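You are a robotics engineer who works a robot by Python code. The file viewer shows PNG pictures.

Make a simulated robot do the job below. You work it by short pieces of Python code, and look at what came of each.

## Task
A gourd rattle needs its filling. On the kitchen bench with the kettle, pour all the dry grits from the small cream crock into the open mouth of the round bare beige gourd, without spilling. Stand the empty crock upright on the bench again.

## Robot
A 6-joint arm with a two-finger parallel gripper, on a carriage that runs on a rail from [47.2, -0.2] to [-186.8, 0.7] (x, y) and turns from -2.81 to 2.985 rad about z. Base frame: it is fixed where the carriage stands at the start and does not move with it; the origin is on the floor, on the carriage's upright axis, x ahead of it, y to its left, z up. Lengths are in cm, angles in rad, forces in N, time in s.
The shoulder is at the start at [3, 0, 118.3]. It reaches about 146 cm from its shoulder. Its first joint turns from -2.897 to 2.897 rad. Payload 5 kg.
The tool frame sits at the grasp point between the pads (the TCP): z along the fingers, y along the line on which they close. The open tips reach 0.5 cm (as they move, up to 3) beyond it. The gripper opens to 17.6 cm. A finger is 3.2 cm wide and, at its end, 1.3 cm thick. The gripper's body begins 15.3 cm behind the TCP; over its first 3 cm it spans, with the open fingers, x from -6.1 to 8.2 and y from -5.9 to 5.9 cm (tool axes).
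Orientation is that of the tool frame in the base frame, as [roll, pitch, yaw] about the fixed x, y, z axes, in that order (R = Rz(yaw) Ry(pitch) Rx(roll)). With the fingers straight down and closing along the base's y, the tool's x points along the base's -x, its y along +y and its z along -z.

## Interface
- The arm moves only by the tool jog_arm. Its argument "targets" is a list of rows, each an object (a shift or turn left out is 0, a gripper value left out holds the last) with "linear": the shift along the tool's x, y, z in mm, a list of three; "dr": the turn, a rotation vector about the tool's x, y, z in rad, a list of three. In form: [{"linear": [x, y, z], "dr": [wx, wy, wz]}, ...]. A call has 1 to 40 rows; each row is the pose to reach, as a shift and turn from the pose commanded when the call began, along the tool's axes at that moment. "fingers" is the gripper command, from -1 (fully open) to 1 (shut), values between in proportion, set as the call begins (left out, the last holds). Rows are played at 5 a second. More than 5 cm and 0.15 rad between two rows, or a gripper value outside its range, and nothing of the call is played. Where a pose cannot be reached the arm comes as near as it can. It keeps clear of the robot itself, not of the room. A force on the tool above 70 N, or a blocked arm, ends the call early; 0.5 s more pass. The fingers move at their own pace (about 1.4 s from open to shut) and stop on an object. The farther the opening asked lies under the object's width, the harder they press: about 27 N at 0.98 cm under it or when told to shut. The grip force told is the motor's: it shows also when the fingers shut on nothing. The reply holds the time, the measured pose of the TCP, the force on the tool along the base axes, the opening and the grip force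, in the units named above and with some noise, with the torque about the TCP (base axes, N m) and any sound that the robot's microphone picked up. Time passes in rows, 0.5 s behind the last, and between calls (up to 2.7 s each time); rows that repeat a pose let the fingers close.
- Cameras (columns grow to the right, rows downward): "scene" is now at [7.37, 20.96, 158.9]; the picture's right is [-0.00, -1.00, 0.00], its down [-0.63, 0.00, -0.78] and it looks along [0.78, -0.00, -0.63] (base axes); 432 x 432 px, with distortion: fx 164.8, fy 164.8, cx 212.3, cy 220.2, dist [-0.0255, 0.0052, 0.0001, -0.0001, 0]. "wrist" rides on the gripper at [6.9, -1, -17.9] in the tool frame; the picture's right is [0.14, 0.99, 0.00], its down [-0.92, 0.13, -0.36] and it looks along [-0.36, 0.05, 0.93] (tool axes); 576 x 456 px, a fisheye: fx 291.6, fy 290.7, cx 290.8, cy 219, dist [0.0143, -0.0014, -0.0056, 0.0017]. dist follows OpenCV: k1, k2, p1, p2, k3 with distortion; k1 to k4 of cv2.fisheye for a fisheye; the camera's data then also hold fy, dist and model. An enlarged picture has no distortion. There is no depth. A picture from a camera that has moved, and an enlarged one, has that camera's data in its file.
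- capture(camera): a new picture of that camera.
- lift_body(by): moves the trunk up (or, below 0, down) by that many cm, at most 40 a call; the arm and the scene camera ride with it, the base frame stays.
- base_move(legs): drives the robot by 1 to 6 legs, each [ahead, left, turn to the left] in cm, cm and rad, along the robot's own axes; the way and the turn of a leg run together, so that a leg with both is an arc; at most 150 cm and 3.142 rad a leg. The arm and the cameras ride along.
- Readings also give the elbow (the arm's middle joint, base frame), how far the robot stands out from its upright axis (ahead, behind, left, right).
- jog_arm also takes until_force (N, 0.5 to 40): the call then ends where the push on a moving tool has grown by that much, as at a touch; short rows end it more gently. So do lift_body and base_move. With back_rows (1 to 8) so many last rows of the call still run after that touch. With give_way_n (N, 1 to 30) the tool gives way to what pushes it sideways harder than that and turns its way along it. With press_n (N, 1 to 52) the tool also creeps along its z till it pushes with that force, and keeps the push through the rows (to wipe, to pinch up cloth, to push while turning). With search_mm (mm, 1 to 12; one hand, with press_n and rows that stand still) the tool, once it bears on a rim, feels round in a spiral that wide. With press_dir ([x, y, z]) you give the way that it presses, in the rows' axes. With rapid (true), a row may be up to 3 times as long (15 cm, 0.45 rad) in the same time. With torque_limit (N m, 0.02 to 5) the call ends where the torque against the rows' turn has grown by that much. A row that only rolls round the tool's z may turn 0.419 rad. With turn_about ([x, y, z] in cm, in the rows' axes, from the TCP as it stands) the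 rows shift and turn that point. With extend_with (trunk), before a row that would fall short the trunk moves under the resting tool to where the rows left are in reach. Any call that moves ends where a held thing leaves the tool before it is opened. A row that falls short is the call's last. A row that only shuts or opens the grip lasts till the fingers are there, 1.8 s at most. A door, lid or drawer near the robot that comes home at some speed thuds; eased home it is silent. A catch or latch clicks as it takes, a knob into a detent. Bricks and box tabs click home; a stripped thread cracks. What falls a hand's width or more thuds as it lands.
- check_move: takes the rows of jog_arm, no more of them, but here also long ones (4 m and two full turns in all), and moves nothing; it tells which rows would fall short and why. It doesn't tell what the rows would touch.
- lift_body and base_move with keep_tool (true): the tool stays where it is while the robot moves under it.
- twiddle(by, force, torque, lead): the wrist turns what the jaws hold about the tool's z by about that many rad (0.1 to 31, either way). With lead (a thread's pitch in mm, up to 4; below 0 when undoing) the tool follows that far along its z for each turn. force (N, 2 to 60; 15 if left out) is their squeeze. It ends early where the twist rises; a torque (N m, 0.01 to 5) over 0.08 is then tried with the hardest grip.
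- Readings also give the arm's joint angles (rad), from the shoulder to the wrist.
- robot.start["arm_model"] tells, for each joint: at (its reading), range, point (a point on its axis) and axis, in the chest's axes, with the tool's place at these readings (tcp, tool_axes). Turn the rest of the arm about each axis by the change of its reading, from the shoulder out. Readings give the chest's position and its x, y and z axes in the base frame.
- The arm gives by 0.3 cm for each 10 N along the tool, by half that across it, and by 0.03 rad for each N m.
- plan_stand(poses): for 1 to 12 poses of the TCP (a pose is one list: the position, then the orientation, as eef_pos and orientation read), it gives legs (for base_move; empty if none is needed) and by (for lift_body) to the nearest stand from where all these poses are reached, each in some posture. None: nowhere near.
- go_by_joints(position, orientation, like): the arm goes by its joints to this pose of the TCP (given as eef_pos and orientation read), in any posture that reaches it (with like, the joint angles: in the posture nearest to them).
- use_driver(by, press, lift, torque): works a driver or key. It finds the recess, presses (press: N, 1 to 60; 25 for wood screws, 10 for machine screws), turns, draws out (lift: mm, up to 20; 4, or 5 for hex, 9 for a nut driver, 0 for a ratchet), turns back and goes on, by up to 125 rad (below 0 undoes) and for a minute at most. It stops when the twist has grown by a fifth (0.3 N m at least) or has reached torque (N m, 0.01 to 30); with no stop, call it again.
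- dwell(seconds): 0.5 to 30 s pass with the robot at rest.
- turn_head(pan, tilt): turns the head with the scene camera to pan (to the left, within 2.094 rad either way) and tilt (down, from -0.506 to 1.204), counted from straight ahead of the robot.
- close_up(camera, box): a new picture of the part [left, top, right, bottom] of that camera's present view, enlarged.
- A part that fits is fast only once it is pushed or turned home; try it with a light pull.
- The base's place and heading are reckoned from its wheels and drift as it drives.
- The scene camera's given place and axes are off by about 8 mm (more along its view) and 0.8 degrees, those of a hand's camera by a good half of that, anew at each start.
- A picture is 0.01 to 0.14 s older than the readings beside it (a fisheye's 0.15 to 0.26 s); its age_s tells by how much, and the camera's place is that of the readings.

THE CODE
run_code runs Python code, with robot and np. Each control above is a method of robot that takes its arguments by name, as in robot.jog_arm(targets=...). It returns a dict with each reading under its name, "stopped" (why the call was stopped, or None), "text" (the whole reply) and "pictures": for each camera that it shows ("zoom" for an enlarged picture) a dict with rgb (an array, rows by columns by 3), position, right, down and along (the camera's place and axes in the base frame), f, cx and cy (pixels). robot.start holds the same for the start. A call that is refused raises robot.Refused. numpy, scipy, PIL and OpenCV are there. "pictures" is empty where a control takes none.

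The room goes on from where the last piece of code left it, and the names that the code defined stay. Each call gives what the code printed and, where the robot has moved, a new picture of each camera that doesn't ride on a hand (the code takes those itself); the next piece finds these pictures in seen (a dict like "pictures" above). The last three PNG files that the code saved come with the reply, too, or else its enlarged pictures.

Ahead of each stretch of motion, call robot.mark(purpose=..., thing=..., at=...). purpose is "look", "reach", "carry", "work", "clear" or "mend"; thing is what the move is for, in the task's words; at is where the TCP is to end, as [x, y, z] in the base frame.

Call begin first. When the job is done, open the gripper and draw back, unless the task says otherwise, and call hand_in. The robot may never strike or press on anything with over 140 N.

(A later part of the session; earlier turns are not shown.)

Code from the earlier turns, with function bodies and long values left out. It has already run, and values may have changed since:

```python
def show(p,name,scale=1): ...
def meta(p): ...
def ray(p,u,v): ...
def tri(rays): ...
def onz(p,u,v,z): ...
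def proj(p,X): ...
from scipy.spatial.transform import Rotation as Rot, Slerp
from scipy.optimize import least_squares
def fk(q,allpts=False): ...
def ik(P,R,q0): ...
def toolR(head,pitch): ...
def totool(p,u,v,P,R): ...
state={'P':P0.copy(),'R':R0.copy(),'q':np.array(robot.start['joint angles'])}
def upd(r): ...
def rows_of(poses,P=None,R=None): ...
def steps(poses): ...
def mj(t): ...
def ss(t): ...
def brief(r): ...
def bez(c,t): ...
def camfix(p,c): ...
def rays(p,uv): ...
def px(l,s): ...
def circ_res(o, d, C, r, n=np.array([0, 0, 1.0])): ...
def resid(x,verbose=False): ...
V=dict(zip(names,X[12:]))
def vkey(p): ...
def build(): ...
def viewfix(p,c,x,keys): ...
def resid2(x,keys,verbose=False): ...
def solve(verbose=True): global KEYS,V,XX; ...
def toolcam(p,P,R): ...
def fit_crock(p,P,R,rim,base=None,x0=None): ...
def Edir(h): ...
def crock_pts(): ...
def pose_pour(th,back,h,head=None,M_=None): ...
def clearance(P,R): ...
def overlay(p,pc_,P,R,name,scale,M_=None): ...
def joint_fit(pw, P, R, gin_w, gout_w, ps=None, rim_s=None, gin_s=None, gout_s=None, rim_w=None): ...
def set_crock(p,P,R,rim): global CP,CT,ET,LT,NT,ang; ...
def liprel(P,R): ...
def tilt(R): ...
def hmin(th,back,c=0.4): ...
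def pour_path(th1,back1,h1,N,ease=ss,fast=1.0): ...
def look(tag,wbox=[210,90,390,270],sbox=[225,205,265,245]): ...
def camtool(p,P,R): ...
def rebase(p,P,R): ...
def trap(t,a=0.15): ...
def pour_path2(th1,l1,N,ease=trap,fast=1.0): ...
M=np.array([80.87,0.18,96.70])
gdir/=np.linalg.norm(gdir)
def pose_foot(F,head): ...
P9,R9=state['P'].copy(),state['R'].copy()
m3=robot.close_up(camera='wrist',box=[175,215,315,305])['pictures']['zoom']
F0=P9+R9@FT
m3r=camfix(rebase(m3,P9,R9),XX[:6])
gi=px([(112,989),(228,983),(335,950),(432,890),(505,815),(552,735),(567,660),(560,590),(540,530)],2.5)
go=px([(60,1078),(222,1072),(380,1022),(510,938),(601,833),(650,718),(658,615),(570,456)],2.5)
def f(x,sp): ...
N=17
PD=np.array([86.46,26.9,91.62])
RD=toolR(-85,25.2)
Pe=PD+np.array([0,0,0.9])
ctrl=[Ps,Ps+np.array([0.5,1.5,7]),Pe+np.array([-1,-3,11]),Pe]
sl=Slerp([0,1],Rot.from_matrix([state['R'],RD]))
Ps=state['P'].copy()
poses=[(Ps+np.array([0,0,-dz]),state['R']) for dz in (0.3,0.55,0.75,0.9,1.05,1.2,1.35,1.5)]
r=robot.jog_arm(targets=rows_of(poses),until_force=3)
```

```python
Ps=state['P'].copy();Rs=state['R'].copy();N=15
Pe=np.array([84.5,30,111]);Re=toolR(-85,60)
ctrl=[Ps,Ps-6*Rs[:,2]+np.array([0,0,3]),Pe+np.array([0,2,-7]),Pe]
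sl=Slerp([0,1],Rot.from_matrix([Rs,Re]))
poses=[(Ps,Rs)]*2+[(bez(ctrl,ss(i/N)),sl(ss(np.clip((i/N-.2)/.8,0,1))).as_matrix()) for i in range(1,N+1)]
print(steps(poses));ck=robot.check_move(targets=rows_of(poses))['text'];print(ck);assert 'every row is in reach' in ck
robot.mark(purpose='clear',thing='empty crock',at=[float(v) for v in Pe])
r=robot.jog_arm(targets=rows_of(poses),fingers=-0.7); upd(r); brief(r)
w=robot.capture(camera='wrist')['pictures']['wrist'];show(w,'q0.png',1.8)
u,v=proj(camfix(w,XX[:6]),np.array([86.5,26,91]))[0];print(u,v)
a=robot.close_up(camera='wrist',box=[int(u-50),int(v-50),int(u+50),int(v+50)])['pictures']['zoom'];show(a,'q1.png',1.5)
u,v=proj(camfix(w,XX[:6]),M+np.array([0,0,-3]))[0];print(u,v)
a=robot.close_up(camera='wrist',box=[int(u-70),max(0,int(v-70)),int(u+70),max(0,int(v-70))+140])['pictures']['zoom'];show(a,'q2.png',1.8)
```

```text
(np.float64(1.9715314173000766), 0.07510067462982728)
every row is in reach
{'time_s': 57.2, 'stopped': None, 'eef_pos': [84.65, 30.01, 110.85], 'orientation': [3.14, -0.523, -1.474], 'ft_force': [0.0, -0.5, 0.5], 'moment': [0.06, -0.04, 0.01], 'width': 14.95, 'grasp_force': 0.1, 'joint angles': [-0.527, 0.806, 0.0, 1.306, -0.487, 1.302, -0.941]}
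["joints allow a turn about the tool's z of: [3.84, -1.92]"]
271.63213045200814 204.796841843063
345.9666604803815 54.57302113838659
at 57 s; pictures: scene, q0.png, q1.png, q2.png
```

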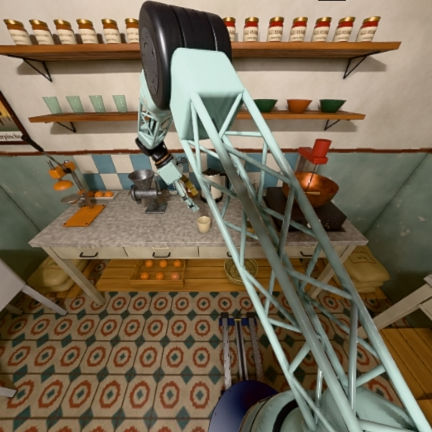

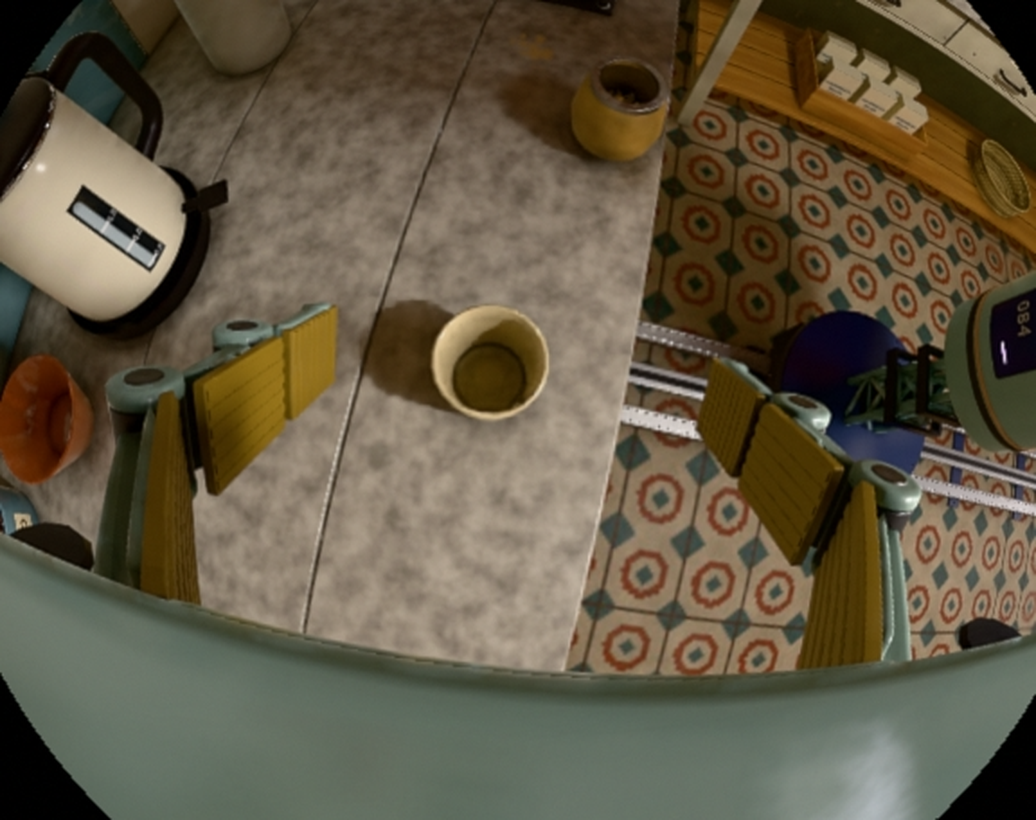

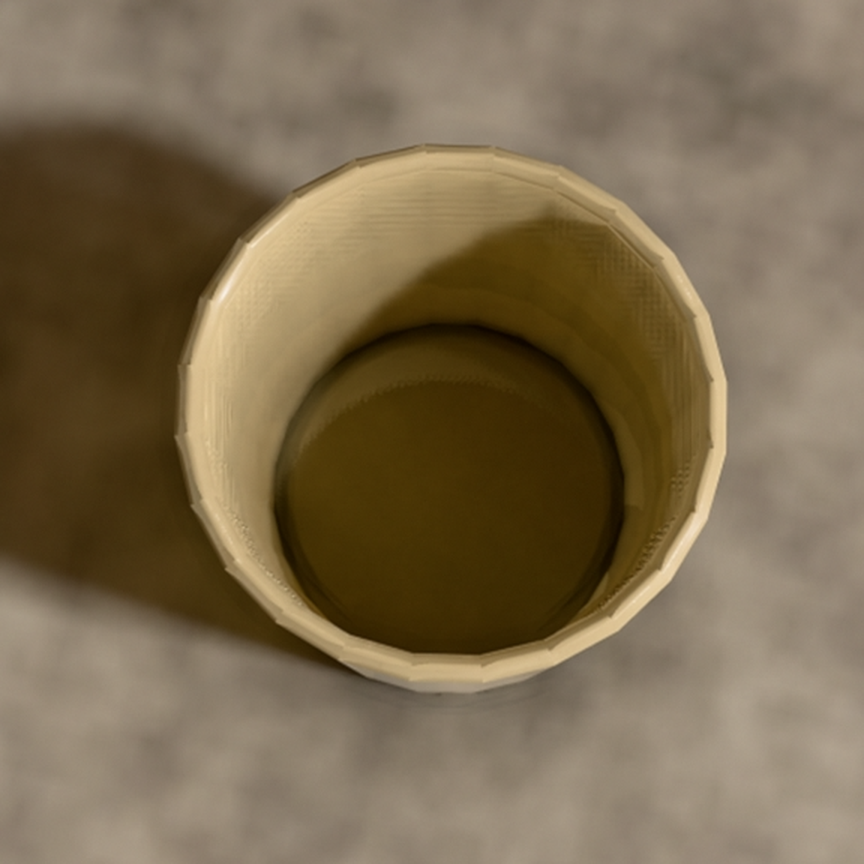

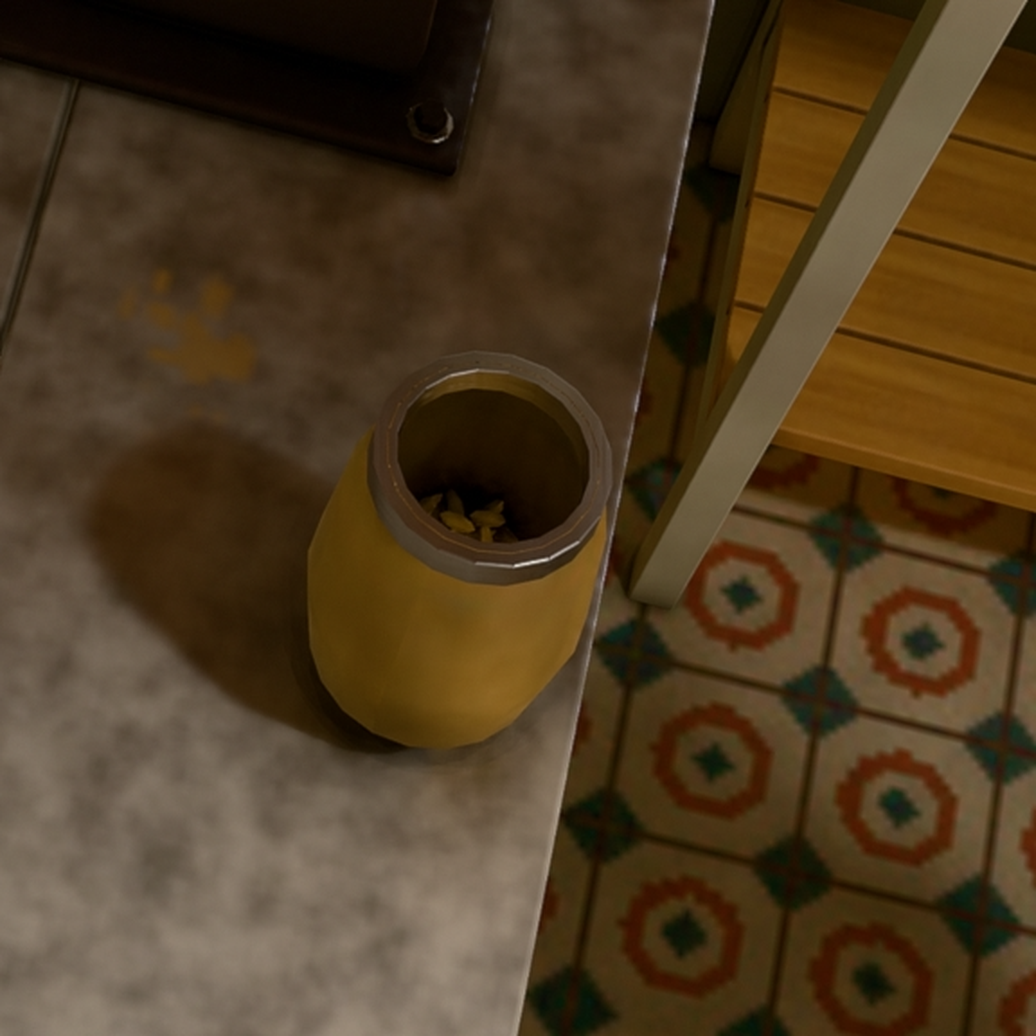

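Request:
hand_in()

```text
Handed in.
```

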